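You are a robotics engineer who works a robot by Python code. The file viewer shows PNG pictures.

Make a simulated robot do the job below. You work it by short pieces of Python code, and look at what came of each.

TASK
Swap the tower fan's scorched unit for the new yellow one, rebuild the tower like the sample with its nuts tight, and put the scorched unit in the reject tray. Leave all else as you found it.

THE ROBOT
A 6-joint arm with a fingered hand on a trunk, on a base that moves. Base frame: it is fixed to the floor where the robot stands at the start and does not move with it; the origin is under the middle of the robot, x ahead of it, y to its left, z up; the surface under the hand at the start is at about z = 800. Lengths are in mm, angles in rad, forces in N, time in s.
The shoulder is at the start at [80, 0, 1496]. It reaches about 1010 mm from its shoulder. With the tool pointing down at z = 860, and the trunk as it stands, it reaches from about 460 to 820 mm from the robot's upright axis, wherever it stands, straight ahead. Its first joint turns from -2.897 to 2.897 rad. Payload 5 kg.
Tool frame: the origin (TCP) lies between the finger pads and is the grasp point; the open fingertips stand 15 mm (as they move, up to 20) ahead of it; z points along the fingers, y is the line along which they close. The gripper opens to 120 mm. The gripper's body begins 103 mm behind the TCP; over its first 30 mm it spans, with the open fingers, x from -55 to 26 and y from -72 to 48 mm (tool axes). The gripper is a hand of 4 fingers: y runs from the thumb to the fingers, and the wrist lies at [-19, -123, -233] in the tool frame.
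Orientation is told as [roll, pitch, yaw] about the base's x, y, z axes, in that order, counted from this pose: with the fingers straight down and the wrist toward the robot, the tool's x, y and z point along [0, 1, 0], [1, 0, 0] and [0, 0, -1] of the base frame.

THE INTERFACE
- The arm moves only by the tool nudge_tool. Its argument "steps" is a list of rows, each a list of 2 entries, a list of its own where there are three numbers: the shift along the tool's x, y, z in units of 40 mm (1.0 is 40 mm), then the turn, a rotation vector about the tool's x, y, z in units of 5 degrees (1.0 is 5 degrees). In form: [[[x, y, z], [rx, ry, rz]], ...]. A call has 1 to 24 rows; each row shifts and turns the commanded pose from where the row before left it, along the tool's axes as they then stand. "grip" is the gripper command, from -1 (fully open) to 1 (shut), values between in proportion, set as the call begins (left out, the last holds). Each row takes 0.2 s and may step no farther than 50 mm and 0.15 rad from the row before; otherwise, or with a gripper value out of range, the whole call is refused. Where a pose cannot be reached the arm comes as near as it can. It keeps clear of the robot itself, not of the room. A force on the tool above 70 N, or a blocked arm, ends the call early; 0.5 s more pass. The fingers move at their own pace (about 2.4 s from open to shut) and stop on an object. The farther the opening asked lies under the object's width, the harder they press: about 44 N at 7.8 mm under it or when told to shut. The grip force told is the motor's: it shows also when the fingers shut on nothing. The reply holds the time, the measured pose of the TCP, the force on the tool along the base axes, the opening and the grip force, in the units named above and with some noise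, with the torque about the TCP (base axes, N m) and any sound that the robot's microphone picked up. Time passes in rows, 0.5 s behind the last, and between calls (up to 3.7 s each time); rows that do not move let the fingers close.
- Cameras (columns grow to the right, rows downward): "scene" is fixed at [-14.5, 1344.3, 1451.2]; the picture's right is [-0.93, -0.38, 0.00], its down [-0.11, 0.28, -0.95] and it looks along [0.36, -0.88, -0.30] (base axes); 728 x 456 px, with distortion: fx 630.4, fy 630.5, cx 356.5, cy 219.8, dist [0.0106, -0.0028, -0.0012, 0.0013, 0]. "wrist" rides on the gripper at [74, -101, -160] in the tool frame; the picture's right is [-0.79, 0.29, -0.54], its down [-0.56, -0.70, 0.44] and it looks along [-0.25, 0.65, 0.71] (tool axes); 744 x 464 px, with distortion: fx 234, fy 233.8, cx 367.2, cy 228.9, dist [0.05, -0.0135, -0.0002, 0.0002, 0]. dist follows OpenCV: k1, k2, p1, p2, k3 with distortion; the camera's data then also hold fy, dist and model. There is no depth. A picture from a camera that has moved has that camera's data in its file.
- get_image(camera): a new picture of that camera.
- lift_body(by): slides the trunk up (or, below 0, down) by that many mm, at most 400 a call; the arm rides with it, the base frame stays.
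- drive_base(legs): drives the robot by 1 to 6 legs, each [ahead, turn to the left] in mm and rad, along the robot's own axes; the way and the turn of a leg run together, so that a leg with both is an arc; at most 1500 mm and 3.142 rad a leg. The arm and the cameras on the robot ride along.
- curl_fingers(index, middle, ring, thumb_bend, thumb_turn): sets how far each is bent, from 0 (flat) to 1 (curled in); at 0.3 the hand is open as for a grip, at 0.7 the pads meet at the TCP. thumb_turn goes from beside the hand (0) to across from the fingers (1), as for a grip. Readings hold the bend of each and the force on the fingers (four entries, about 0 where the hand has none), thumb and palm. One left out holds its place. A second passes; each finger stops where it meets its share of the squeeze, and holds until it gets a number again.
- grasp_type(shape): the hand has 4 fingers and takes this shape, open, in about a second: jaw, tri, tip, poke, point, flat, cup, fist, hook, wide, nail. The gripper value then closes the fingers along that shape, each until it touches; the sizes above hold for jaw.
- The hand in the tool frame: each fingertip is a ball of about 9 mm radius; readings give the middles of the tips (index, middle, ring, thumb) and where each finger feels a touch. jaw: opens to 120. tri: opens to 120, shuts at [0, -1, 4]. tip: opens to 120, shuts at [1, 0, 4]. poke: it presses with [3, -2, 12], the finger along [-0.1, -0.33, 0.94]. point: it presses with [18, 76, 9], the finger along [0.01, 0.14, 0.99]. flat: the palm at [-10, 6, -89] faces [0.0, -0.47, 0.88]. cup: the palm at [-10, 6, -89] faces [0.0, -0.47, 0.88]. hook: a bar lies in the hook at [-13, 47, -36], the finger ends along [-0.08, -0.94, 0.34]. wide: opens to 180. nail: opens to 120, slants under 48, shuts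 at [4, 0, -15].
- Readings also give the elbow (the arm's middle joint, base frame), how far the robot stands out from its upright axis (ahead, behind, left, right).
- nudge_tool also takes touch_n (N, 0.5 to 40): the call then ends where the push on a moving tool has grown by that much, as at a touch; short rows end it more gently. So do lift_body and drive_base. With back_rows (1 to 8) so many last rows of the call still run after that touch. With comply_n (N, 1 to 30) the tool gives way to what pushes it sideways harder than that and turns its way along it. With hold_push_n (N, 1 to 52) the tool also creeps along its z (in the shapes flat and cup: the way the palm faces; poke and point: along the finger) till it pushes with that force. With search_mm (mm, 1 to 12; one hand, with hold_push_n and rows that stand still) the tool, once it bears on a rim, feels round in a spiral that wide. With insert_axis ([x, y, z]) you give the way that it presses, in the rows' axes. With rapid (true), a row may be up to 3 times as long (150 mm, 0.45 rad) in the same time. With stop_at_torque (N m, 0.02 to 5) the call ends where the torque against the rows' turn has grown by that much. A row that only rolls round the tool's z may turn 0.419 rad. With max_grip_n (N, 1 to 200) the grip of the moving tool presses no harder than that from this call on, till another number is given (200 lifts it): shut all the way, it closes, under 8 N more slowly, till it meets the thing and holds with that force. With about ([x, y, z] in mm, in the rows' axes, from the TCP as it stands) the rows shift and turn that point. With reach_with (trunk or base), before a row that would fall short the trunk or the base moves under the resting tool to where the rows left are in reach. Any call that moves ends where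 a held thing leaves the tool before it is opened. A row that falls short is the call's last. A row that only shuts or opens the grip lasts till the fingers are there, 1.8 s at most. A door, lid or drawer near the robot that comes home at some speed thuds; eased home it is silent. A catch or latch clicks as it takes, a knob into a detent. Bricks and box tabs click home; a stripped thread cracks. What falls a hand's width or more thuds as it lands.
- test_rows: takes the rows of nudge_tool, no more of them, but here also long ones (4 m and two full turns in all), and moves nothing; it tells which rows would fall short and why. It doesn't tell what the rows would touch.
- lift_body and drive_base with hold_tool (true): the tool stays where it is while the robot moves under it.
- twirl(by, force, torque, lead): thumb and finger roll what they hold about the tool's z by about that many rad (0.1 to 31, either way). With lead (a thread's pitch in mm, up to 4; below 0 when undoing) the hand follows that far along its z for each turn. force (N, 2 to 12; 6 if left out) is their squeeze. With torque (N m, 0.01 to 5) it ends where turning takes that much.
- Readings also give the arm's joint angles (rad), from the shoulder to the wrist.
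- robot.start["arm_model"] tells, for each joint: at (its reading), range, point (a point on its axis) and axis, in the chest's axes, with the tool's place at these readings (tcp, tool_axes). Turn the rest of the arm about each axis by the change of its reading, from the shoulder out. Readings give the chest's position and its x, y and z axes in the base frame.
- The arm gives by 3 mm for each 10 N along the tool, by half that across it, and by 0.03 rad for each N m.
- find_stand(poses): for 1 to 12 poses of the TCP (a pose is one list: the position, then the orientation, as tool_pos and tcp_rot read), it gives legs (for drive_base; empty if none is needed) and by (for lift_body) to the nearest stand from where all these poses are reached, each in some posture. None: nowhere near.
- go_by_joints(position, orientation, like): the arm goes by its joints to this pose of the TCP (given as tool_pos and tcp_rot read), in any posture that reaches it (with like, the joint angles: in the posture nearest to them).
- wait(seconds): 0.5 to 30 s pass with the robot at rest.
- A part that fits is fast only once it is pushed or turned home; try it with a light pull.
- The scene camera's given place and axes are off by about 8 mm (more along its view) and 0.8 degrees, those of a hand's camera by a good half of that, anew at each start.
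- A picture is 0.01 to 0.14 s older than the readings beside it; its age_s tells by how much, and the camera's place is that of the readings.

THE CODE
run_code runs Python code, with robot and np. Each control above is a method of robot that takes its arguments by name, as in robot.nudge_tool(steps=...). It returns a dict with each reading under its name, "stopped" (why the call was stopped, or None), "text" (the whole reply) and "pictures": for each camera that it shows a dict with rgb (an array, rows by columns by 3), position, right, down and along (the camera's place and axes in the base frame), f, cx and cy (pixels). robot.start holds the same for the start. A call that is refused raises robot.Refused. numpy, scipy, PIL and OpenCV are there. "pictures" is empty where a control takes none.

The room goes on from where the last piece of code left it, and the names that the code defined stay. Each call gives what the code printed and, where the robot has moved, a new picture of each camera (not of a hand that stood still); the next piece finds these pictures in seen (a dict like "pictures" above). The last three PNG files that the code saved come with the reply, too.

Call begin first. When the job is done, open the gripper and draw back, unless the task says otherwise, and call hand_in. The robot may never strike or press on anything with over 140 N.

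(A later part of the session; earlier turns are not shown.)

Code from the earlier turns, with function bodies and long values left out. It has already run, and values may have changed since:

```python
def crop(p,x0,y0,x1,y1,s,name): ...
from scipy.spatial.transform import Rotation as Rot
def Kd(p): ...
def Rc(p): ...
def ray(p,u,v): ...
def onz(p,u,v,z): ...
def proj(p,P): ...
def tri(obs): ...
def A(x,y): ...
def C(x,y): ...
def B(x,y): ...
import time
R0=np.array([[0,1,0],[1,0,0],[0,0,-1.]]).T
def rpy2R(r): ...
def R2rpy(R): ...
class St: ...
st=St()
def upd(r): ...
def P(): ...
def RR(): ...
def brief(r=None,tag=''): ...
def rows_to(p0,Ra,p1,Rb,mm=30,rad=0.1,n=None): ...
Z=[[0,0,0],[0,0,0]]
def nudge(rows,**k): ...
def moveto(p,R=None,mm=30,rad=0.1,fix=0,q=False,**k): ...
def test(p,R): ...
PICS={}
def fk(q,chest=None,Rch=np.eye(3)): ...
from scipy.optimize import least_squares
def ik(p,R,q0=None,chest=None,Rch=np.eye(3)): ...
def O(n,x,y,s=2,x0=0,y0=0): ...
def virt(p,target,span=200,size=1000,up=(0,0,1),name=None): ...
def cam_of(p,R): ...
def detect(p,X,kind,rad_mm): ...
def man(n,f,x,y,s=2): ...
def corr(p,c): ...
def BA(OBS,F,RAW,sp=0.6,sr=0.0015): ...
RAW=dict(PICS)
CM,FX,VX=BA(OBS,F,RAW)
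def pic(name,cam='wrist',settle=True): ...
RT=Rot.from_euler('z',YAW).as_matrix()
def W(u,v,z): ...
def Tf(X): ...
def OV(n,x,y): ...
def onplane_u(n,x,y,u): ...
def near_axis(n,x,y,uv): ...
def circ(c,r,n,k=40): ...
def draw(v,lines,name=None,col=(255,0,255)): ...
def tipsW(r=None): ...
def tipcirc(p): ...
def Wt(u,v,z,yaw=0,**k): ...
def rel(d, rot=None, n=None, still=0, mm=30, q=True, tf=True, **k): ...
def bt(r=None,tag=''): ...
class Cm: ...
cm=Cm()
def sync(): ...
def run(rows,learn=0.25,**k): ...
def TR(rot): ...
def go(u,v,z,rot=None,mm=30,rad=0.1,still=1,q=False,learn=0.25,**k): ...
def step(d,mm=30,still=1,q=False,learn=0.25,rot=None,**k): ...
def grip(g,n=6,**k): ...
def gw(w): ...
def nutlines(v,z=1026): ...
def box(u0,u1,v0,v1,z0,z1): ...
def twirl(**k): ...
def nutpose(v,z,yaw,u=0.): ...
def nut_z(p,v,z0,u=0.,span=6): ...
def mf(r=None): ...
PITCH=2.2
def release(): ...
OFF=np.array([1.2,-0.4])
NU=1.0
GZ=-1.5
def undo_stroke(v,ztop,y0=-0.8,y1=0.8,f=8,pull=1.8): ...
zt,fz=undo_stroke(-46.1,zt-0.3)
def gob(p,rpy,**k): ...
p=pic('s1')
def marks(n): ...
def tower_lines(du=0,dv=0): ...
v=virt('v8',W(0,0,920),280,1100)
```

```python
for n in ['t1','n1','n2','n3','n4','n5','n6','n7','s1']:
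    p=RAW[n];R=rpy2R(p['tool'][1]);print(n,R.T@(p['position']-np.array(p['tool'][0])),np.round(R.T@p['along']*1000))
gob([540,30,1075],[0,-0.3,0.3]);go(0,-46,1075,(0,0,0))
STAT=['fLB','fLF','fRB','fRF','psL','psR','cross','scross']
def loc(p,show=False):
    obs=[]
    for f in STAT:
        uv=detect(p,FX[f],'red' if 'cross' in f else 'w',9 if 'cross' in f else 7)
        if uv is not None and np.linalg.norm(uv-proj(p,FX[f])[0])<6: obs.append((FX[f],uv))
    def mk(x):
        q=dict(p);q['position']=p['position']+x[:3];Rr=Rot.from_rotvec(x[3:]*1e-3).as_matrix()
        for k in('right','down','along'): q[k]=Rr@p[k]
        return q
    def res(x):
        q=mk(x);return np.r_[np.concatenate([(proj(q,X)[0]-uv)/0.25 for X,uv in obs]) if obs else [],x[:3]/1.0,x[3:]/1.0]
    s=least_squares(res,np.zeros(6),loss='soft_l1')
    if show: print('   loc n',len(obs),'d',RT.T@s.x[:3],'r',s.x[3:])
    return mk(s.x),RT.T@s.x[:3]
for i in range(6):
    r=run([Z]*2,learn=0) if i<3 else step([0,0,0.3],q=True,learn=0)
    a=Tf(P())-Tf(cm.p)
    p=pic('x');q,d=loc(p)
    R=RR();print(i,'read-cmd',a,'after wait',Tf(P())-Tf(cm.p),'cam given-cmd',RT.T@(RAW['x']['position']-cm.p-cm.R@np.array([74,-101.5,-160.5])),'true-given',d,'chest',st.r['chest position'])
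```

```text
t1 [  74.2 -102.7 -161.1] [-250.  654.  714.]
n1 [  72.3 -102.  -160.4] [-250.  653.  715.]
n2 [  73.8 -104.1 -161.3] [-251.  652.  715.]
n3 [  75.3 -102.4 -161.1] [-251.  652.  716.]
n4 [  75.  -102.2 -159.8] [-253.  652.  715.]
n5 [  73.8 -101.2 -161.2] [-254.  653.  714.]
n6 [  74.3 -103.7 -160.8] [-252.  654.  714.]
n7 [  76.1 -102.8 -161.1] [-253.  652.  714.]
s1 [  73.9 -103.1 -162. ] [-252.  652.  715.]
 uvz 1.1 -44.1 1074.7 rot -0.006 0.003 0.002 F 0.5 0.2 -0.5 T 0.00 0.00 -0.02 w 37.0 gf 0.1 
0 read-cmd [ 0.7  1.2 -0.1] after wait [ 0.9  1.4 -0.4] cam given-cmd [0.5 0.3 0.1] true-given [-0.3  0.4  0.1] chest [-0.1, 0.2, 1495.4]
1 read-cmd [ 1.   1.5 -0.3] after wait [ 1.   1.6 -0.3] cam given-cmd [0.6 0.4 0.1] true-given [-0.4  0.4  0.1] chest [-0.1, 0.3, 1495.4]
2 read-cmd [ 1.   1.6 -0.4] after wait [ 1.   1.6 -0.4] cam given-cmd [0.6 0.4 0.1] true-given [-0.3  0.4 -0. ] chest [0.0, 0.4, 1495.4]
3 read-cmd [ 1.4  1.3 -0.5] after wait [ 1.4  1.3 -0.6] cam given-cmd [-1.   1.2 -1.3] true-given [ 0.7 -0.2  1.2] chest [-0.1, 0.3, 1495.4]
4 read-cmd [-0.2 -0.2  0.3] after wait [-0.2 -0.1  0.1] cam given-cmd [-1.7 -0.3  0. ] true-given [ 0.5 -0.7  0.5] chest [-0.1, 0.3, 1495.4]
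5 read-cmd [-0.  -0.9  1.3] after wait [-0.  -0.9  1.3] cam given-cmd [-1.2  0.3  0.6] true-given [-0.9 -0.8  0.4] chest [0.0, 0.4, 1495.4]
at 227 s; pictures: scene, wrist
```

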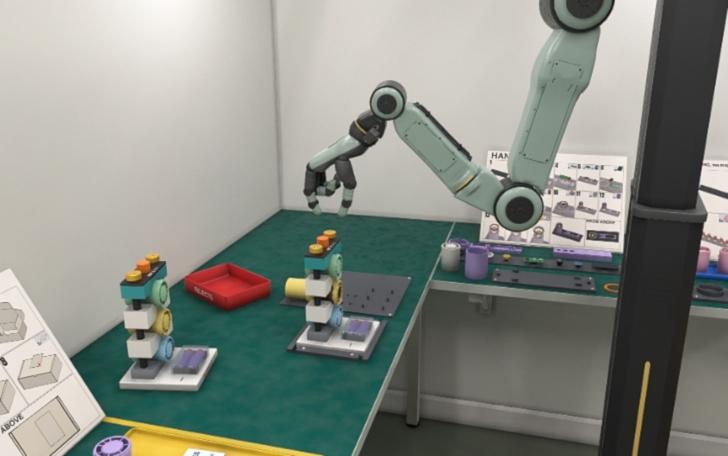

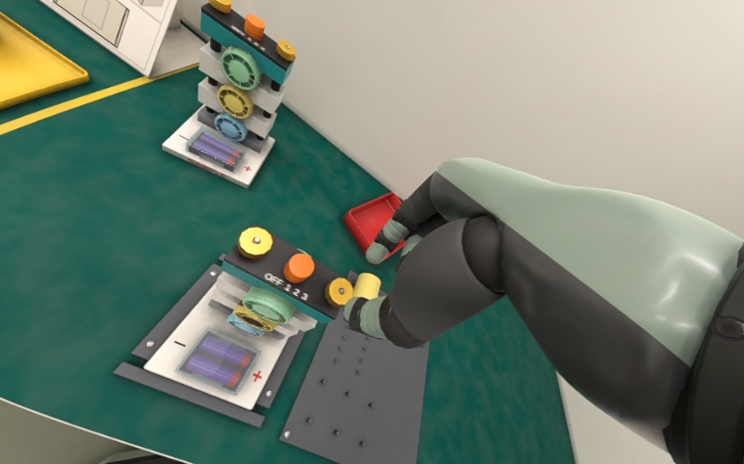

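```python
def loc2(p,Rfix=None):
    obs=[]
    for f in STAT:
        uv=detect(p,FX[f],'red' if 'cross' in f else 'w',9 if 'cross' in f else 7)
        if uv is not None and np.linalg.norm(uv-proj(p,FX[f])[0])<6: obs.append((FX[f],uv))
    def mk(x):
        q=dict(p);q['position']=p['position']+x[:3]
        if Rfix is not None: q['right'],q['down'],q['along']=Rfix
        return q
    s=least_squares(lambda x:np.concatenate([(proj(mk(x),X)[0]-uv) for X,uv in obs]),np.zeros(3))
    return mk(s.x),np.sqrt(np.mean(s.fun**2))
rec=[];Rf=Rc(PICS['x'])
for i in range(12):
    r=step([0,0,0.3*(-1)**i],q=True,learn=0)
    p=pic('x');q,e=loc2(p,Rf)
    rec.append(np.r_[Tf(P())-Tf(cm.p),RT.T@(p['position']-cm.p),RT.T@(q['position']-cm.p),RT.T@(fk(st.r['joint angles'])[0]-cm.p),e*10])
rec=np.array(rec);print(rec-rec.mean(0));print(rec.mean(0));print(np.round(rec.std(0)*10))
```

```text
[[ 1.  -0.4  1.6  0.9  0.6  0.3  0.8  0.2  0.7  1.   0.1  0.7 -0.3]
 [-0.2  0.  -0.1 -0.1 -0.4  0.5 -0.3 -0.1  0.7  0.1 -0.1  0.8  0. ]
 [-0.1 -0.  -0.3  0.  -0.4  0.2 -0.2 -0.1  0.4  0.2 -0.   0.5 -0.3]
 [-0.1 -0.  -0.1  0.  -0.4  0.5 -0.2 -0.1  0.8  0.2 -0.   0.8  0.1]
 [-0.1 -0.  -0.4  0.  -0.4  0.2 -0.2 -0.1  0.4  0.2 -0.   0.5  0. ]
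 [-0.5  1.   0.6 -0.8  1.6  0.2 -0.3  1.  -0.6 -0.4  1.2 -0.9  0.2]
 [-0.8 -0.  -0.9 -0.2 -0.2 -1.7 -0.   0.  -0.9 -0.2 -0.3 -1.2 -0.1]
 [-0.7  0.1 -0.6 -0.2 -0.2 -1.4 -0.  -0.  -0.7 -0.2 -0.2 -0.9  0.2]
 [ 0.3  0.1  0.3  0.   0.   0.4  0.1  0.1 -0.1 -0.2 -0.1  0.   0.1]
 [ 0.3  0.1  0.5  0.   0.   0.7  0.  -0.   0.  -0.2 -0.1  0.3  0.2]
 [ 0.3  0.1  0.2  0.   0.   0.4  0.   0.  -0.1 -0.2 -0.1  0.  -0. ]
 [ 0.8 -1.  -0.4  0.1 -0.3 -0.   0.3 -0.9 -0.7  0.  -0.2 -0.8 -0.1]]
[  -1.    -0.5   -0.7 -101.    74.8  158.2 -102.    74.2  158.3   -0.9   -0.6   -0.3    2.1]
[5. 4. 6. 4. 6. 7. 3. 4. 6. 3. 4. 7. 2.]
at 239 s; pictures: scene, wrist
```

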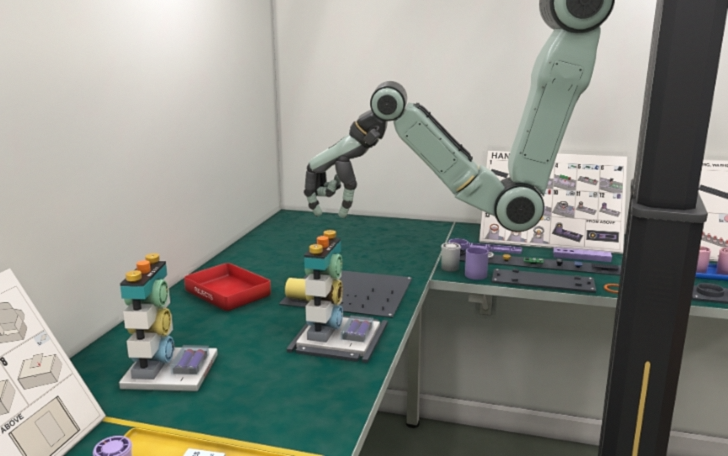

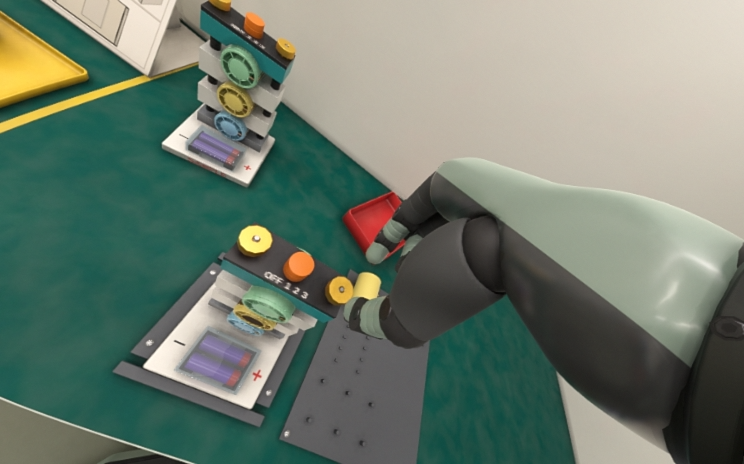

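```python
def lpic(name,show=False):
    p=pic(name);q,d=loc(p,show);PICS[name]=q;return q
PITCH=0.9;GZ=-0.5
def stroke(v,ztop,y0,y1,f=8,gz=None,tq=0.4):
    gz=GZ if gz is None else gz
    go(*nutpose(v,ztop+gz,y0,NU),rad=0.145,q=True,still=0)
    r=run([Z]*4,grip=gw(18),max_grip_n=f,learn=0);F0=mf(r);w=r['width'];P0=Tf(P())
    dz=PITCH*(y1-y0)/2/np.pi
    r=go(*nutpose(v,ztop+gz+dz,y1,NU),rad=0.145,q=True,still=2,learn=0,stop_at_torque=tq);F1=mf(r);T=r['wrist_torque'][2];s=r['stopped'];P1=Tf(P())
    print('zt %.1f'%ztop,'w',w,r['width'],'grip',P0,F0,'turn',P1,F1,'Tz',T,s or '')
    return ztop+dz,r
def release(w=34): return run([Z]*2,grip=gw(w),learn=0.3)
go(*nutpose(-46.1,1045,0,NU),q=True)
go(*nutpose(-46.1,1027.2,0,NU),mm=6,touch_n=4)
zt=1027.5;t0=time.time()
for i in range(4):
    zt,r=stroke(-46.1,zt,-0.8,0.8);release()
    if r['stopped'] or r['width']<18.5: break
print(time.time()-t0)
p=lpic('n8',True);print(zt,nut_z(p,-45.8,zt,span=4));v=virt(p,W(0,-40,1026),110,900);draw(v,tipcirc(p)+nutlines(-45.8,zt),'a.png');
```

```text
uvz 0.8 -47.4 1028.0 rot -0.006 0.005 0.002 F 0.8 -0.1 0.4 T -0.01 -0.01 0.01 w 37.0 gf 0.0 
zt 1027.5 w 22.9 22.6 grip [   1.6  -47.8 1025.9] [-0.7  0.7  0.1] turn [   3.   -45.  1026.9] [0.6 0.1 0.2] Tz -0.02 
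zt 1027.7 w 22.4 22.8 grip [   1.6  -47.4 1027.4] [0.  0.2 0.1] turn [   1.8  -46.6 1027.1] [2.1 1.  0. ] Tz -0.04 
zt 1028.0 w 21.8 21.1 grip [   2.7  -47.1 1026.5] [-0.7  0.4 -0.2] turn [   2.5  -45.4 1026. ] [2.6 1.  0.5] Tz -0.06 
zt 1028.2 w 22.8 23.5 grip [   1.4  -45.5 1026.5] [-0.9  0.5 -0.1] turn [   3.   -45.8 1027.2] [ 2.3  1.4 -0.4] Tz -0.05 
116.0418541431427
   loc n 6 d [-0.1 -0.6  0.6] r [-0.  -0.1 -0.7]
1028.4167324722093 1028.9
at 278 s; pictures: scene, wrist, a.png
```

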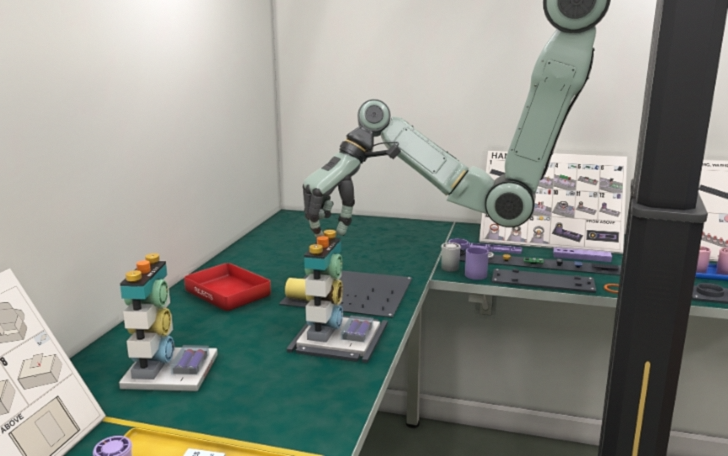

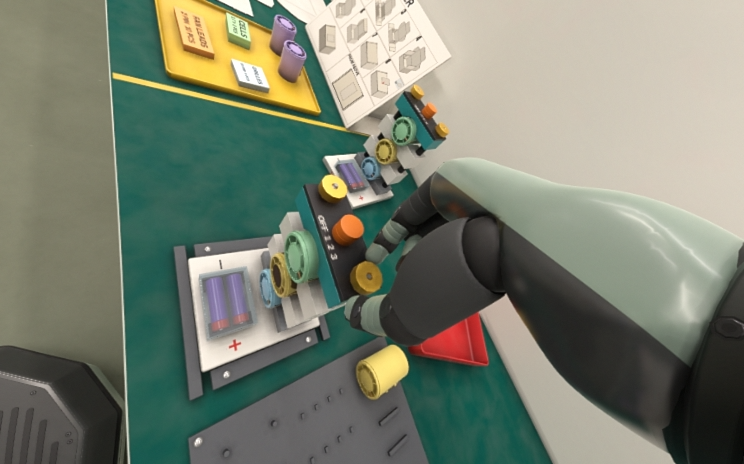

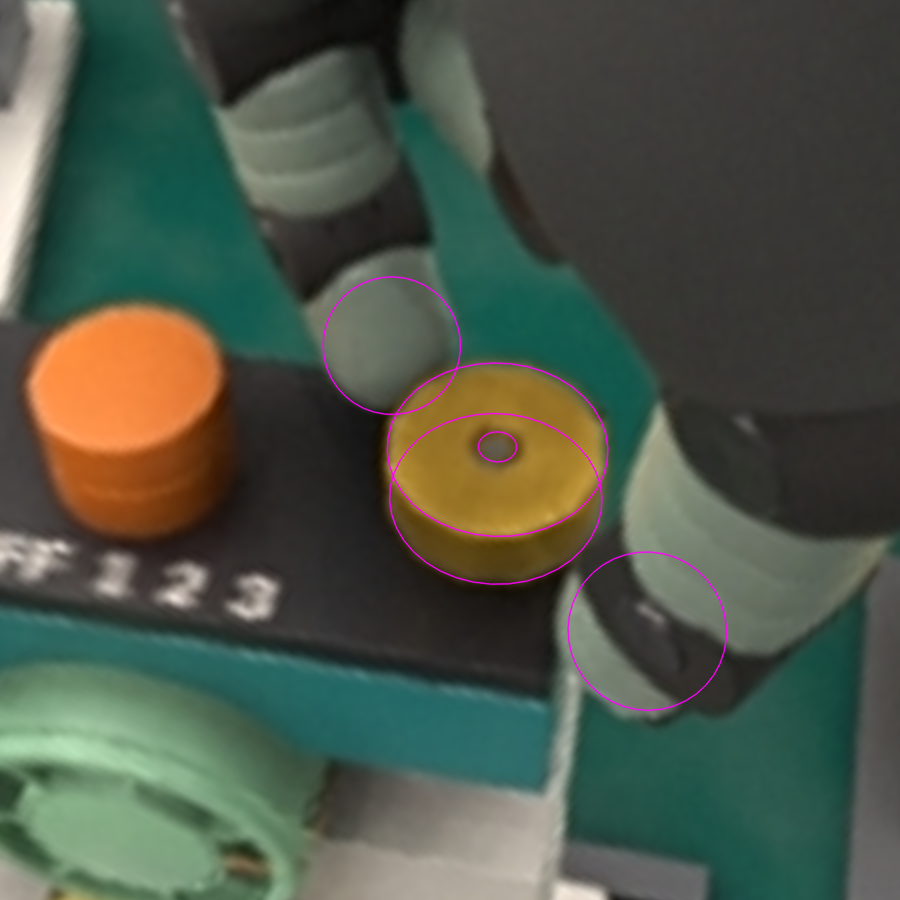

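```python
def roll_rows(dyaw,n): return [[[0,0,0],[0,0,-dyaw/n/np.radians(5)]] for i in range(n)]
def cyaw(): return Rot.from_matrix(RT.T@cm.R@R0.T).as_euler('xyz')[2]
def run_about(rows,ab,**k):
    ab=np.array(ab,float)
    r=upd(robot.nudge_tool(steps=rows,about=ab.tolist(),**k))
    if r['stopped'] or 'hold_push_n' in k: sync();return r
    c=cm.p+cm.R@ab
    for s,t in rows:
        c=c+cm.R@np.array(s)*40;cm.R=cm.R@Rot.from_rotvec(np.array(t)*np.radians(5)).as_matrix()
    cm.p=c-cm.R@ab
    return r
def AB(): return np.array([-OFF[1],-OFF[0],0.])
def learn(g=0.2):
    cm.p=cm.p+g*(P()-cm.p);cm.R=Rot.from_rotvec(g*Rot.from_matrix(RR()@cm.R.T).as_rotvec()).as_matrix()@cm.R
class Nut: pass
def back_to(N,y0,gz,w=34):
    # open, roll to y0, and correct the place
    dy=y0-cyaw();n=max(1,int(np.ceil(abs(dy)/0.33)))
    rows=[Z]+roll_rows(dy,n)
    R1=cm.R@Rot.from_rotvec([0,0,-dy]).as_matrix();R2=TR((0,0,y0));c=cm.p+cm.R@AB()
    rows+=rows_to(c,R1,W(N.u,N.v,N.z+gz),R2,mm=10)
    r=run_about(rows,AB(),grip=gw(w))
    if not r['stopped']: learn(0.12)
    return r
def stroke2(N,y0,y1,f=8,gz=-1.0,tq=0.4,pull=0,adapt=0.25,wrad=0.21,q=False):
    r=back_to(N,y0,gz)
    if r['stopped']: print('STOP',r['stopped']);return r
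    r=run([Z]*3,grip=gw(18),max_grip_n=f,learn=0);F0=mf(r);w=r['width'];T0_=r['wrist_torque'][2]
    dy=y1-y0
    r=run_about(roll_rows(dy,int(np.ceil(abs(dy)/wrad)))+[Z]*2,AB(),stop_at_torque=tq);F1=mf(r);T=r['wrist_torque'][2];s=r['stopped']
    dy=cyaw()-y0
    N.z+=PITCH*dy/2/np.pi;N.turn+=dy
    if adapt and not s:
        M=np.array([[np.cos(dy)-1,-np.sin(dy)],[np.sin(dy),np.cos(dy)-1]]);d=np.linalg.solve(M,-(F1-F0)[:2]/2.5)
        d=np.clip(adapt*d,-0.3,0.3);N.u+=d[0];N.v+=d[1]
    N.fp=None
    if pull and not s:
        r=step([0,0,pull],still=3,q=True,learn=0);N.fp=mf(r)[2]-F1[2]
    if not q: print('turns %.2f z %.1f c %.1f %.1f'%(N.turn/2/np.pi,N.z,N.u,N.v),'w',w,r['width'],F0,F1,'Tz',T,'pull',None if N.fp is None else round(N.fp,1),s or '')
    N.T=T
    return r
NR=Nut();NR.u=1.3;NR.v=-45.6;NR.z=1028.6;NR.turn=17.2;NR.v0=-45.8
def look_nut(N,name='a.png',span=3):
    run([Z],grip=gw(34),learn=0)
    p=lpic('nl');z=nut_z(p,N.v0,N.z,span=span);print('model z %.1f seen %.1f'%(N.z,z))
    v=virt(p,W(0,N.v0*0.87,N.z),110,800);draw(v,tipcirc(p)+nutlines(N.v0,N.z),name);return z
t0=time.time()
for i in range(8):
    r=stroke2(NR,-0.85,0.85,pull=1.8 if i%2 else 0,gz=-1.5)
    if r['stopped'] or r['width']<18.5 or (NR.fp is not None and NR.fp>-0.8): break
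else: look_nut(NR)
print(time.time()-t0)
```

```text
turns 3.01 z 1028.8 c 1.4 -45.6 w 18.9 14.8 [-0.8  0.5  0.5] [-0.1 -0.2  1.2] Tz -0.14 pull None 
26.429380178451538
at 285 s; pictures: scene, wrist
```

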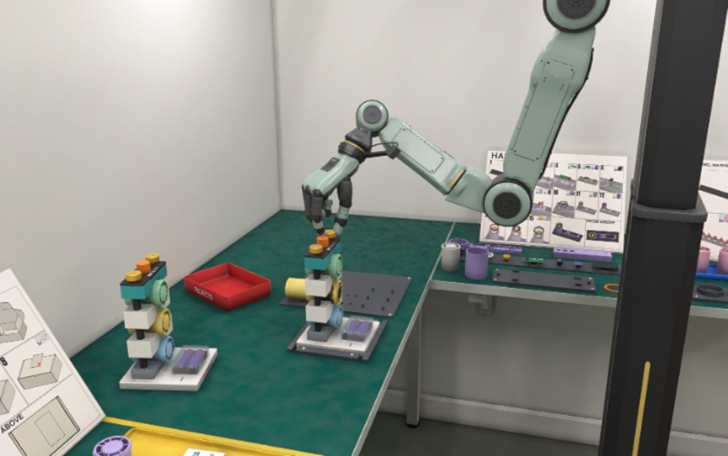

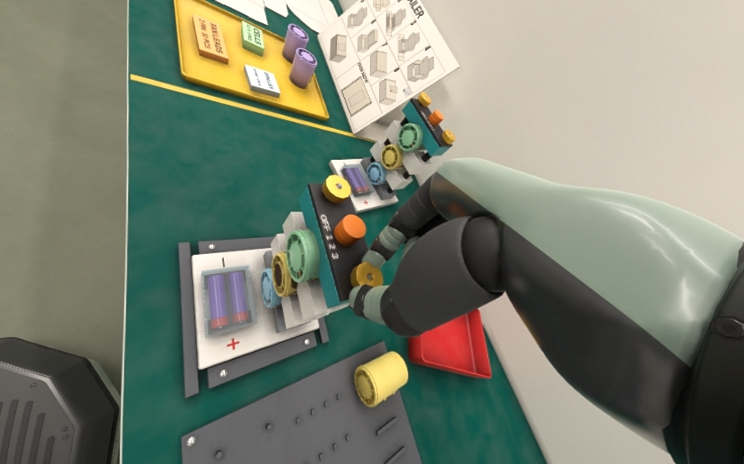

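```python
print(st.r['text'])
p=lpic('n9',True);v=virt(p,W(0,-40,1026),90,900);draw(v,tipcirc(p)+nutlines(-45.8,NR.z),'a.png');print(st.r['text'])
```

```text
time_s: 284.7
tool_pos: [533.8, 147.9, 1027.3]
tcp_rot: [0.003, -0.008, 0.962]
ft_force: [1.6, -3.0, 13.2]
mean force: [-0.03, -0.22, 1.24]
wrist_torque: [0.51, -0.56, -0.14]
width: 14.8
finger_force: 1.2
shape: tip
bend: [0.63, 0.96, 0.98, 0.65, 1.0]
finger forces: [0.0, 0.0, 0.0, 0.0, 0.1, 0.0]
fingertips: [[0.9, 17.3, 5.0], [-11.0, -4.4, -61.9], [-32.7, -6.6, -70.6], [0.0, -18.0, 4.6]]
joint angles: [-0.086, 0.147, 0.0, 2.023, 0.49, -1.7, -0.693]
elbow: [178.8, 8.4, 1099.8]
joints allow a turn about the tool's z of: [1.92, -0.698]
trunk travel left (down, up): [-775.0, 65.0]
robot x, y, heading: [-1.6, -0.8, -0.001]
stands out: [603.0, 296.0, 338.0, 338.0]
chest position: [1.0, 0.1, 1496.2]
chest axes: [[1.0, 0.0, 0.0], [0.0, 1.0, 0.0001], [0.0, -0.0001, 1.0]]
   loc n 6 d [ 0.  -1.6  0.5] r [-0.2 -0.1  0. ]
time_s: 285.3
tool_pos: [533.7, 147.9, 1027.3]
tcp_rot: [0.003, -0.008, 0.962]
ft_force: [0.8, 0.6, 0.4]
mean force: [-0.05, -0.45, 1.23]
wrist_torque: [-0.03, 0.0, 0.0]
width: 14.6
finger_force: 1.3
shape: tip
bend: [0.63, 0.95, 0.96, 0.65, 1.0]
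finger forces: [0.7, 0.0, 0.0, 0.1, 1.1, 0.0]
fingertips: [[0.9, 17.3, 5.0], [-11.0, -4.1, -59.4], [-32.9, -7.8, -67.5], [0.0, -18.0, 4.6]]
touch: [[0.5, 13.3, 4.5], -, -, [-0.4, -12.3, 4.2]]
joint angles: [-0.086, 0.147, 0.0, 2.023, 0.49, -1.7, -0.691]
elbow: [177.0, 7.0, 1098.7]
trunk travel left (down, up): [-775.0, 65.0]
robot x, y, heading: [-1.6, -0.8, -0.001]
stands out: [603.0, 296.0, 338.0, 338.0]
chest position: [1.0, 0.1, 1496.2]
chest axes: [[1.0, 0.0, 0.0], [0.0, 1.0, 0.0001], [0.0, -0.0001, 1.0]]
at 285 s; pictures: scene, wrist, a.png
```

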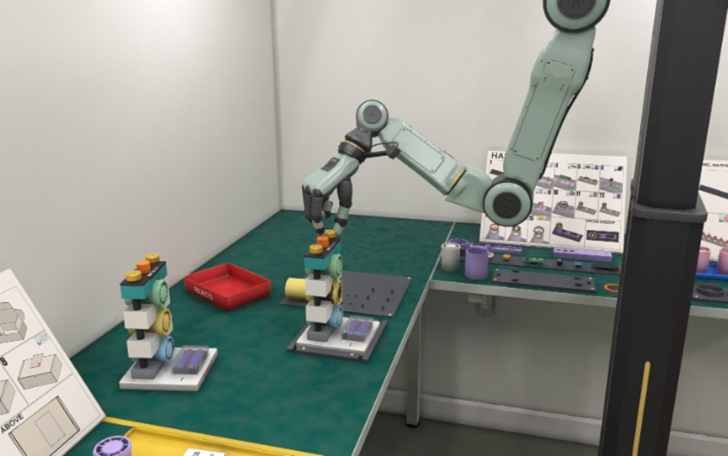

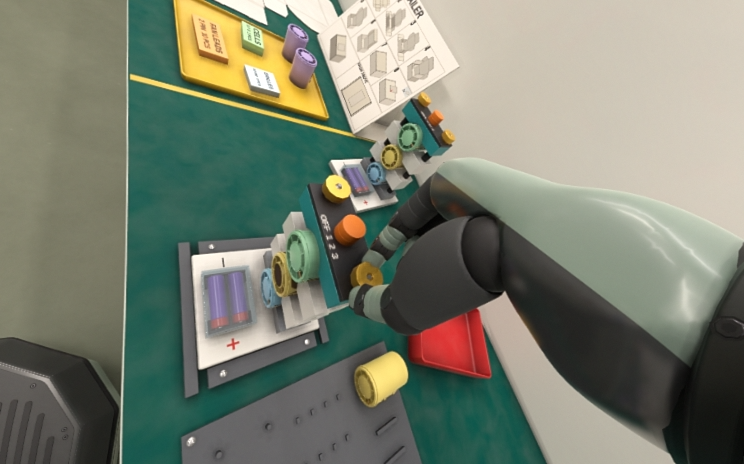

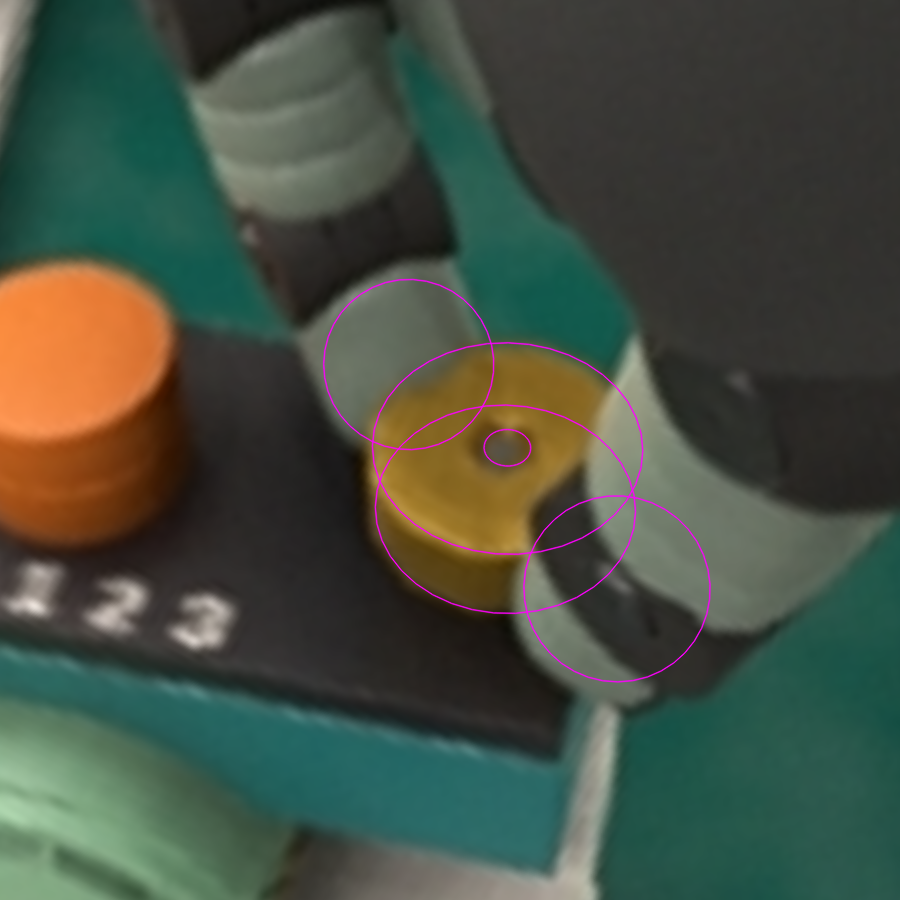

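```python
def fr(tag=''):
    r=st.r;print(tag,'w',r['width'],'gf',r['finger_force'],'ff',r['finger forces'],'tips',r['fingertips'][0],r['fingertips'][3],'touch',r.get('touch'),'F',mf(r),'T',r['wrist_torque'],'t',r['time_s'])
back_to(NR,-0.8,-1.0);fr('open');bt()
run([Z]*4,grip=gw(18),max_grip_n=8,learn=0);fr('grip')
for i in range(4):
    run_about(roll_rows(0.4,3)+[Z]*2,AB(),stop_at_torque=0.4);fr('turn')
NR.z+=0.23;NR.turn+=1.6
```

```text
open w 32.4 gf 0.0 ff [0.0, 0.0, 0.1, 0.0, 0.0, 0.1] tips [-0.1, 26.6, 4.6] [-0.3, -27.2, 3.0] touch None F [ 0.5  0.7 -0.6] T [-0.02, 0.0, 0.04] t 288.6
 uvz 1.7 -46.1 1027.2 rot 0.002 0.004 -0.797 F 0.5 0.7 -0.6 T -0.02 0.00 0.04 w 32.4 gf 0.0 
grip w 18.3 gf 4.0 ff [4.4, 0.0, 0.0, 0.0, 3.9, 0.0] tips [1.8, 15.8, 4.8] [0.9, -18.7, 2.9] touch [[0.5, 10.8, 5.2], None, None, [1.6, -13.9, 3.4]] F [ 0.3 -0.6  0.7] T [0.0, 0.02, 0.01] t 290.5
turn w 17.6 gf 1.7 ff [1.9, 0.0, 0.0, 0.1, 1.6, 0.0] tips [1.8, 15.8, 4.8] [-0.4, -19.7, 3.9] touch [[2.1, 11.4, 4.3], None, None, [0.2, -13.6, 4.8]] F [ 0.3 -0.4  0.2] T [0.02, 0.02, 0.01] t 292.0
turn w 15.5 gf 1.3 ff [1.7, 0.0, 0.0, 0.0, 1.6, 0.0] tips [0.4, 17.7, 4.3] [0.9, -21.3, 3.6] touch [[2.4, 10.9, 4.7], None, None, [-0.6, -14.4, 4.0]] F [ 0.4 -0.2 -0.1] T [-0.01, 0.03, -0.03] t 293.2
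turn w 15.5 gf 0.6 ff [2.1, 0.1, 0.1, 0.1, 1.5, 0.0] tips [0.4, 17.7, 4.3] [-0.7, -20.6, 4.0] touch [[2.4, 11.3, 4.7], None, None, [-2.1, -14.9, 4.7]] F [0.2 0.3 0.4] T [-0.02, -0.01, -0.04] t 294.3
turn w 15.6 gf 0.9 ff [3.0, 0.0, 0.0, 0.1, 1.1, 0.0] tips [0.6, 17.6, 5.9] [-0.7, -20.6, 4.0] touch [[1.7, 11.2, 5.4], None, None, [-2.2, -14.9, 4.1]] F [1.3 0.1 0.4] T [0.02, 0.0, -0.01] t 295.5
at 296 s; pictures: scene, wrist
```

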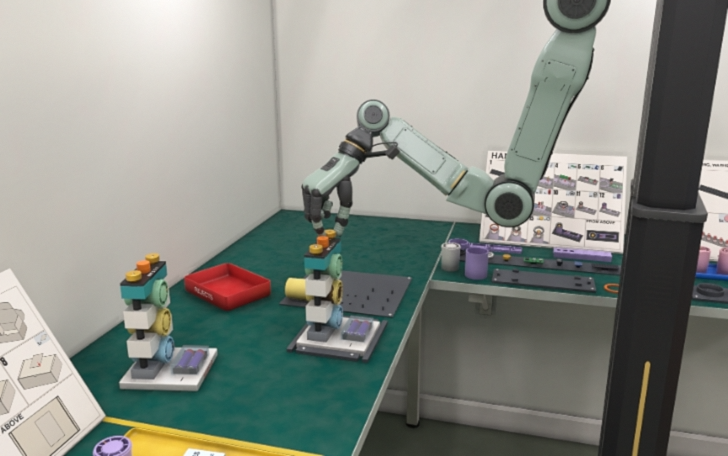

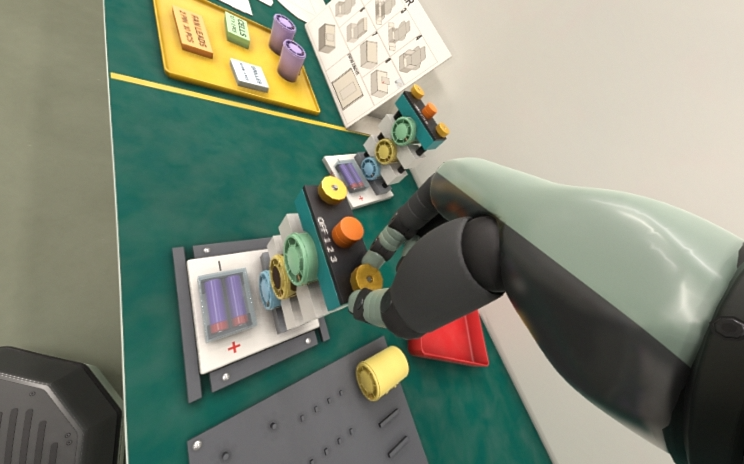

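```python
run_about(roll_rows(-0.3,2)+[Z],AB());fr()
step([0,0,2],still=3,learn=0);fr()
step([0,0,2],still=3,learn=0);fr()
p=lpic('n9',True);v=virt(p,W(0,-40,1026),90,900);draw(v,tipcirc(p)+nutlines(-45.8,NR.z),'a.png');print(nut_z(p,-45.8,1031,span=5))
```

```text
w 17.9 gf 0.6 ff [1.7, 0.0, 0.0, 0.0, 0.5, 0.0] tips [1.7, 16.1, 5.0] [0.1, -21.0, 3.1] touch [[0.9, 12.1, 5.5], None, None, [1.5, -13.6, 3.5]] F [ 0.4  0.9 -0.7] T [0.01, -0.03, 0.02] t 296.5
 uvz 2.1 -44.8 1028.8 rot 0.006 0.003 0.496 F 0.0 1.1 -1.6 T 0.01 -0.02 -0.01 w 18.4 gf 1.7 
 w 18.4 gf 1.7 ff [1.6, 0.0, 0.0, 0.1, 0.7, 0.1] tips [2.0, 17.0, 5.0] [0.1, -21.0, 3.1] touch [[1.2, 11.7, 4.8], None, None, [1.1, -12.9, 3.3]] F [ 0.5  0.5 -0.9] T [0.01, -0.02, -0.01] t 297.4
 uvz 3.0 -45.6 1030.3 rot 0.006 0.003 0.496 F 0.3 -0.5 -0.5 T 0.00 0.00 -0.03 w 17.0 gf 1.3 
 w 17.0 gf 1.3 ff [1.4, 0.1, 0.1, 0.0, 1.1, 0.0] tips [2.0, 17.0, 5.0] [-0.9, -20.9, 4.2] touch [[0.8, 12.6, 5.0], None, None, [0.4, -12.0, 4.2]] F [ 0.1  0.3 -0.9] T [0.0, 0.0, -0.03] t 298.4
   loc n 5 d [ 0.6 -1.4  0.2] r [-0.4 -0.2  0.2]
1029.6
at 299 s; pictures: scene, wrist, a.png
```

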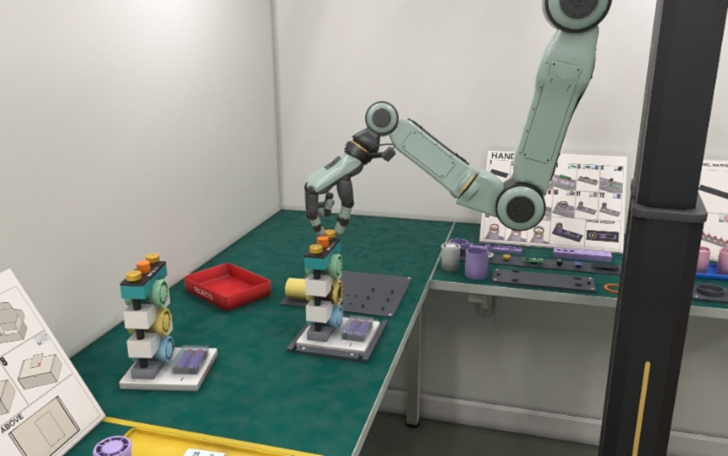

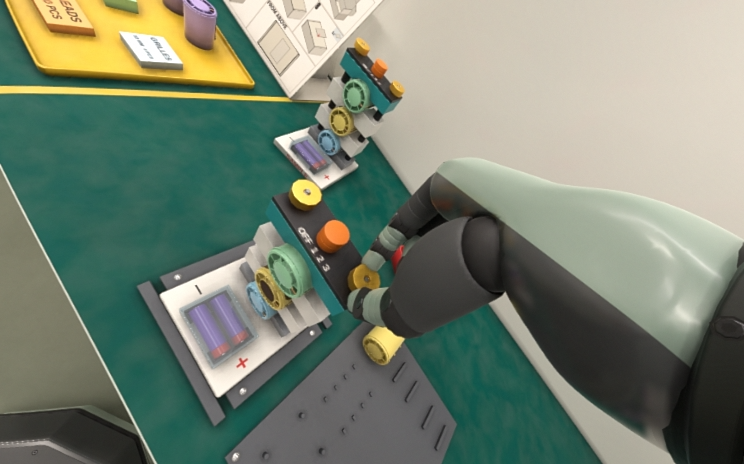

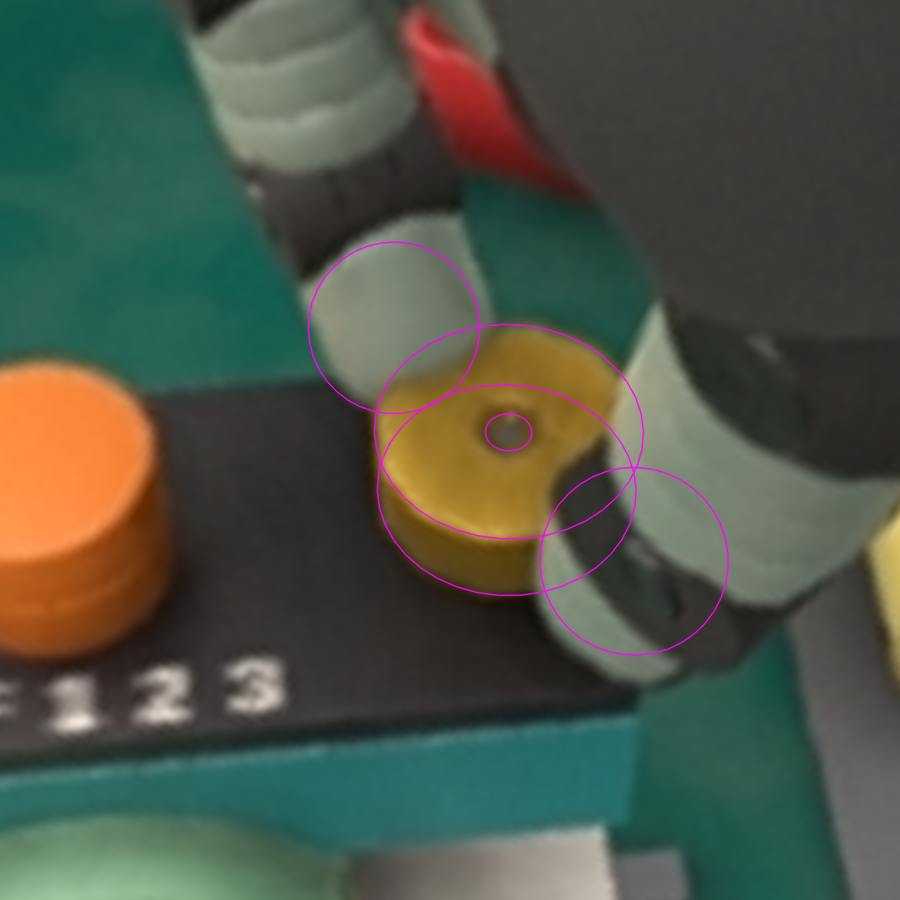

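```python
run([Z]*2,grip=gw(34),learn=0)
go(*nutpose(NR.v,1028.0,0.3,NR.u),learn=0.2);fr('open')
run([Z]*6,grip=gw(14),max_grip_n=5,learn=0);fr('grip14')
run([Z]*6,learn=0);fr('hold')
step([0,0,2],still=3,learn=0);fr()
p=lpic('n9',True);v=virt(p,W(0,-40,1026),90,900);draw(v,tipcirc(p)+nutlines(-45.8,NR.z),'a.png');print(nut_z(p,-45.8,1031,span=5))
```

```text
uvz 1.9 -45.6 1028.4 rot 0.002 -0.004 0.301 F 0.2 -0.3 1.0 T -0.01 -0.05 0.02 w 30.5 gf 0.2 
open w 30.5 gf 0.2 ff [0.0, 0.0, 0.0, 0.0, 0.0, 0.0] tips [1.5, 26.3, 5.0] [-0.2, -28.5, 3.9] touch None F [ 0.2 -0.3  1. ] T [0.0, -0.05, 0.02] t 301.7
grip14 w 19.9 gf 4.8 ff [5.4, 0.1, 0.0, 0.0, 5.9, 0.0] tips [0.8, 20.5, 4.6] [0.0, -21.4, 4.3] touch [[1.0, 13.0, 5.1], None, None, [1.9, -13.6, 3.5]] F [-0.4 -0.3 -0.2] T [-0.03, 0.01, 0.03] t 303.5
hold w 19.9 gf 5.5 ff [5.3, 0.0, 0.0, 0.0, 5.8, 0.0] tips [0.8, 20.5, 4.6] [0.0, -21.4, 4.3] touch [[1.4, 12.9, 4.8], None, None, [1.9, -13.9, 4.4]] F [-0.8 -0.5  0.4] T [-0.01, 0.01, 0.04] t 304.8
 uvz 2.2 -45.7 1028.5 rot 0.003 -0.004 0.303 F 0.3 -0.3 -0.9 T 0.01 0.03 0.02 w 19.9 gf 5.5 
 w 19.9 gf 5.5 ff [5.2, 0.0, 0.1, 0.1, 5.7, 0.1] tips [0.8, 20.5, 4.6] [0.0, -21.4, 4.3] touch [[0.6, 12.3, 5.0], None, None, [1.6, -14.1, 3.7]] F [-1.6 -0.2 -1. ] T [0.01, 0.03, 0.02] t 305.7
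   loc n 4 d [ 0.3 -0.   0.4] r [-0.  -0.   0.4]
1029.4
at 306 s; pictures: scene, wrist, a.png
```

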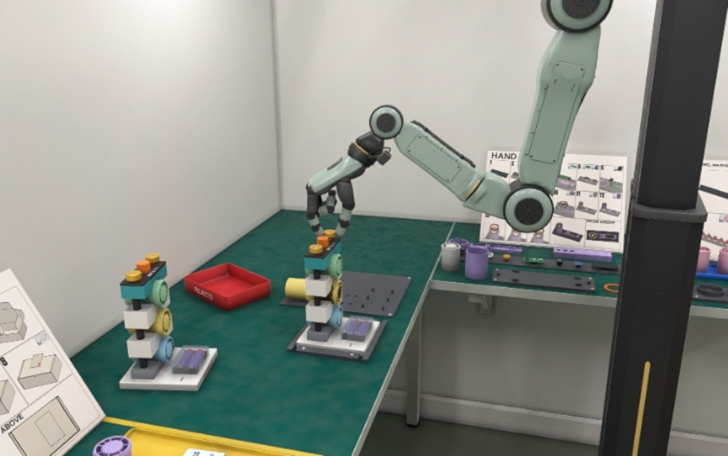

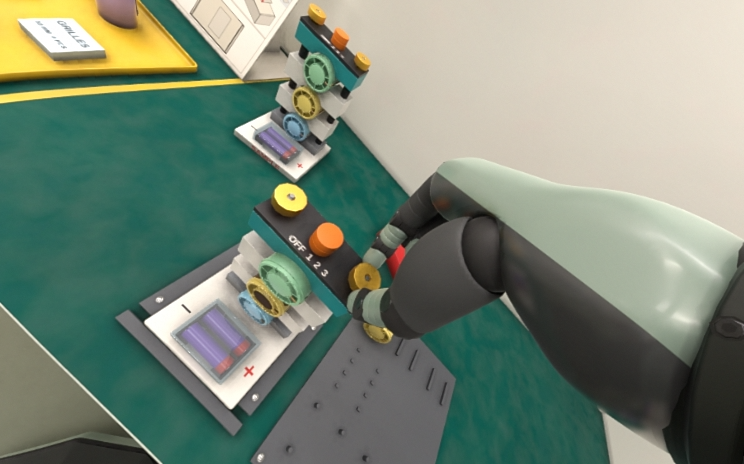

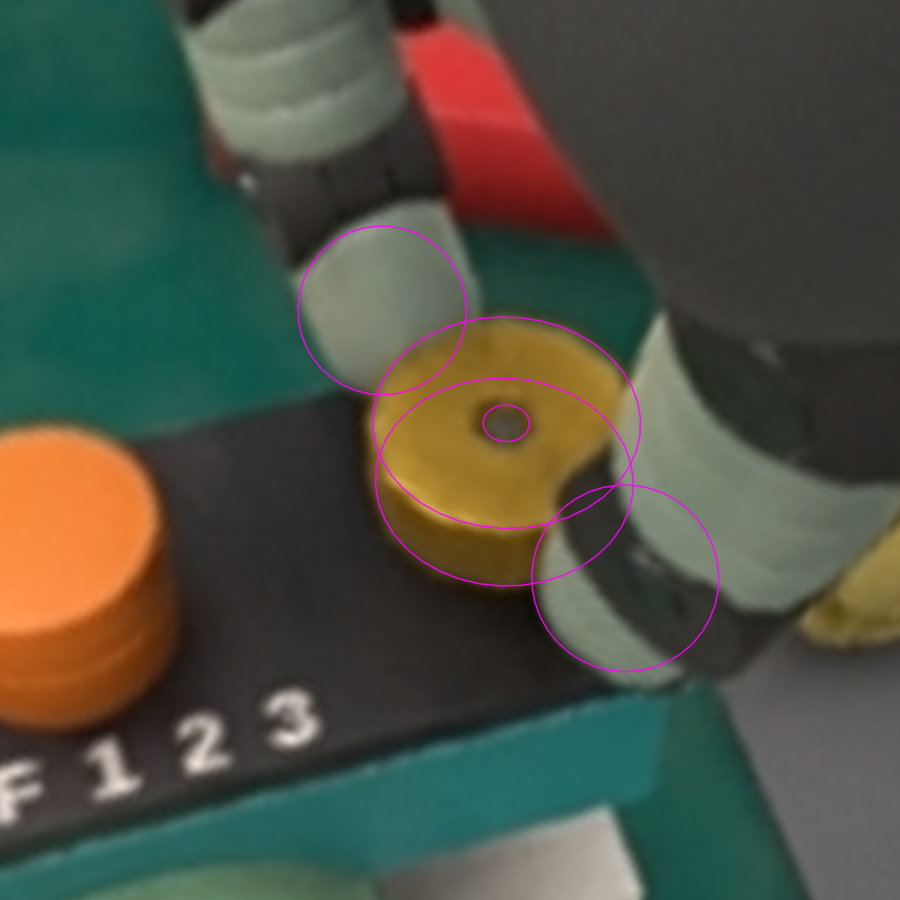

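```python
step([0,0,2],still=3,learn=0);fr()
p=lpic('n9',True);v=virt(p,W(0,-40,1026),90,900);draw(v,tipcirc(p)+nutlines(-45.8,NR.z),'a.png');print(nut_z(p,-45.8,1031,span=5))
```

```text
uvz 2.7 -45.1 1028.9 rot 0.003 -0.004 0.303 F -0.5 -1.4 -4.2 T -0.04 -0.02 0.02 w 19.6 gf 5.2 
 w 19.6 gf 5.2 ff [4.6, 0.0, 0.1, 0.1, 5.6, 0.1] tips [0.8, 20.5, 4.6] [-1.0, -21.0, 3.8] touch [[0.9, 12.9, 5.0], None, None, [2.1, -13.6, 3.5]] F [-1.  -0.6 -3.9] T [-0.04, -0.02, 0.02] t 307.5
   loc n 4 d [ 0.2  0.3 -0.6] r [0.  0.1 0. ]
1030.4
at 308 s; pictures: scene, wrist, a.png
```

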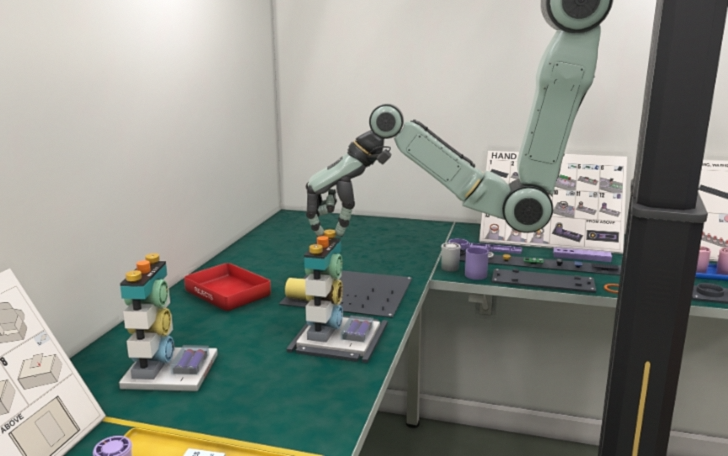

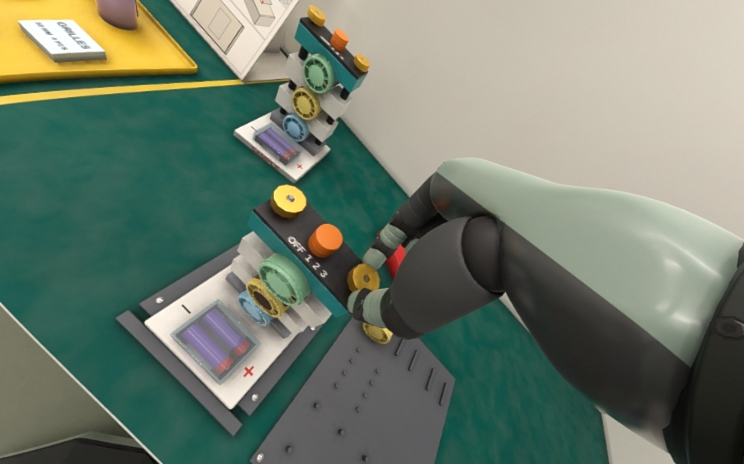

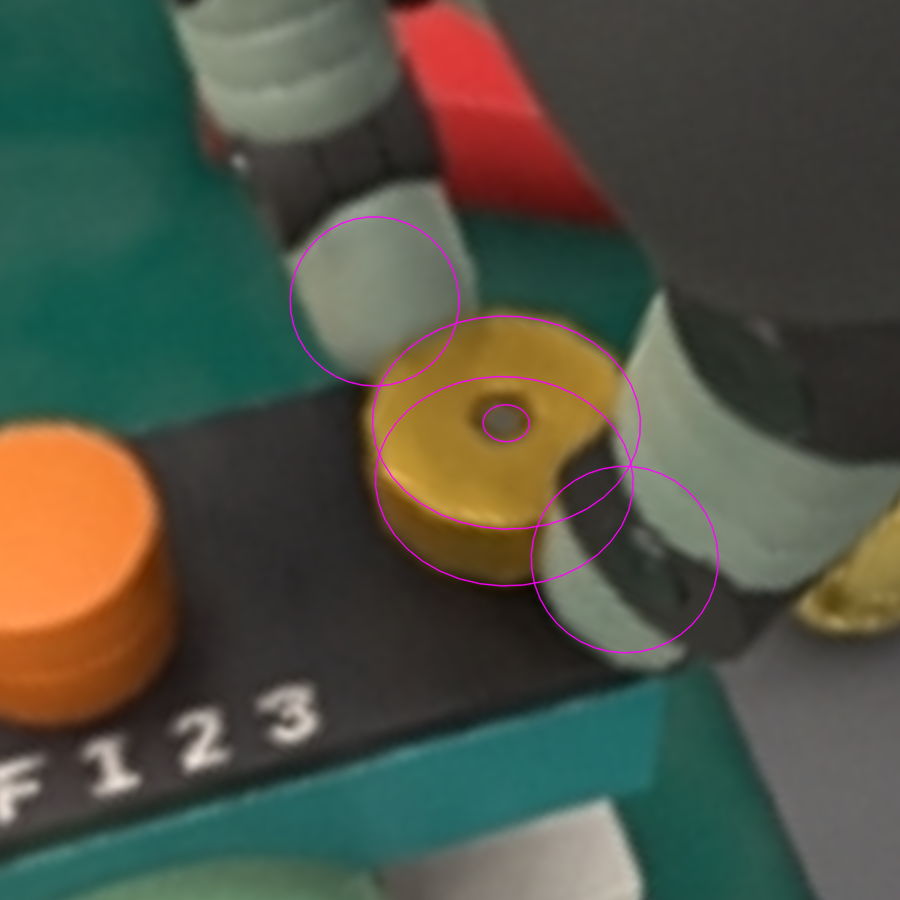

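```python
def stroke2(N,y0,y1,f=7,gz=-1.0,tq=0.4,adapt=0.25,wrad=0.21,q=False):
    r=back_to(N,y0,gz,w=35)
    if r['stopped']: print('STOP',r['stopped']);return r
    r=run([Z]*4,grip=1,max_grip_n=f,learn=0)
    if r['finger_force']<0.6*f: r=run([Z]*3,learn=0)
    F0=mf(r);w=r['width'];g0=r['finger_force']
    dy=y1-y0
    r=run_about(roll_rows(dy,int(np.ceil(abs(dy)/wrad)))+[Z]*2,AB(),stop_at_torque=tq);F1=mf(r);T=r['wrist_torque'][2];s=r['stopped']
    dy=cyaw()-y0
    N.z+=PITCH*dy/2/np.pi;N.turn+=dy
    if adapt and not s:
        M=np.array([[np.cos(dy)-1,-np.sin(dy)],[np.sin(dy),np.cos(dy)-1]]);d=np.linalg.solve(M,-(F1-F0)[:2]/2.5)
        d=np.clip(adapt*d,-0.3,0.3);N.u+=d[0];N.v+=d[1]
    if not q: print('turns %.2f z %.1f c %.1f %.1f'%(N.turn/2/np.pi,N.z,N.u,N.v),'w',w,r['width'],'gf',g0,r['finger_force'],F0,F1,'Tz',T,s or '')
    N.T=T;N.F1=F1
    return r
def pulltest():
    f0=mf()[2];out=[]
    for i,d in enumerate([2.5,1.5,1.5]):
        r=step([0,0,d],still=3,q=True,learn=0);out.append(mf(r)[2])
        if out[-1]<-1.8: print('   held',np.array(out));return False
    print('   FREE?',np.array(out),r['width'],r['finger_force']);return True
def undo(N,n,every=4):
    t0=time.time()
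    for i in range(n):
        r=stroke2(N,-0.85,0.85,gz=-1.5)
        if r['stopped'] or r['width']<15: return 'odd'
        if (i+1)%every==0 and pulltest(): return 'free'
    z=look_nut(N);print(time.time()-t0);return z
PITCH=1.0;NR.z=1029.4
print(undo(NR,8))
```

```text
turns 3.53 z 1029.7 c 1.2 -45.8 w 20.6 19.9 gf 6.5 7.2 [-0.7  0.7  0. ] [-3.8 -0.1  1.1] Tz -0.02 
turns 3.80 z 1029.9 c 1.3 -45.6 w 22.6 21.2 gf 7.0 6.7 [-0.3  0.   0. ] [1.9 1.8 0.5] Tz -0.05 
turns 4.07 z 1030.2 c 1.2 -45.5 w 21.5 21.4 gf 6.7 6.7 [0.2 0.  0.1] [-0.1  1.3  1.8] Tz -0.03 
turns 4.34 z 1030.5 c 1.1 -45.6 w 20.9 20.9 gf 6.8 7.2 [-0.3  0.3  0. ] [-1.5  0.9 -0.2] Tz 0.03 
   FREE? [-0.6 -0.5 -1.1] 20.9 6.7
free
at 341 s; pictures: scene, wrist
```

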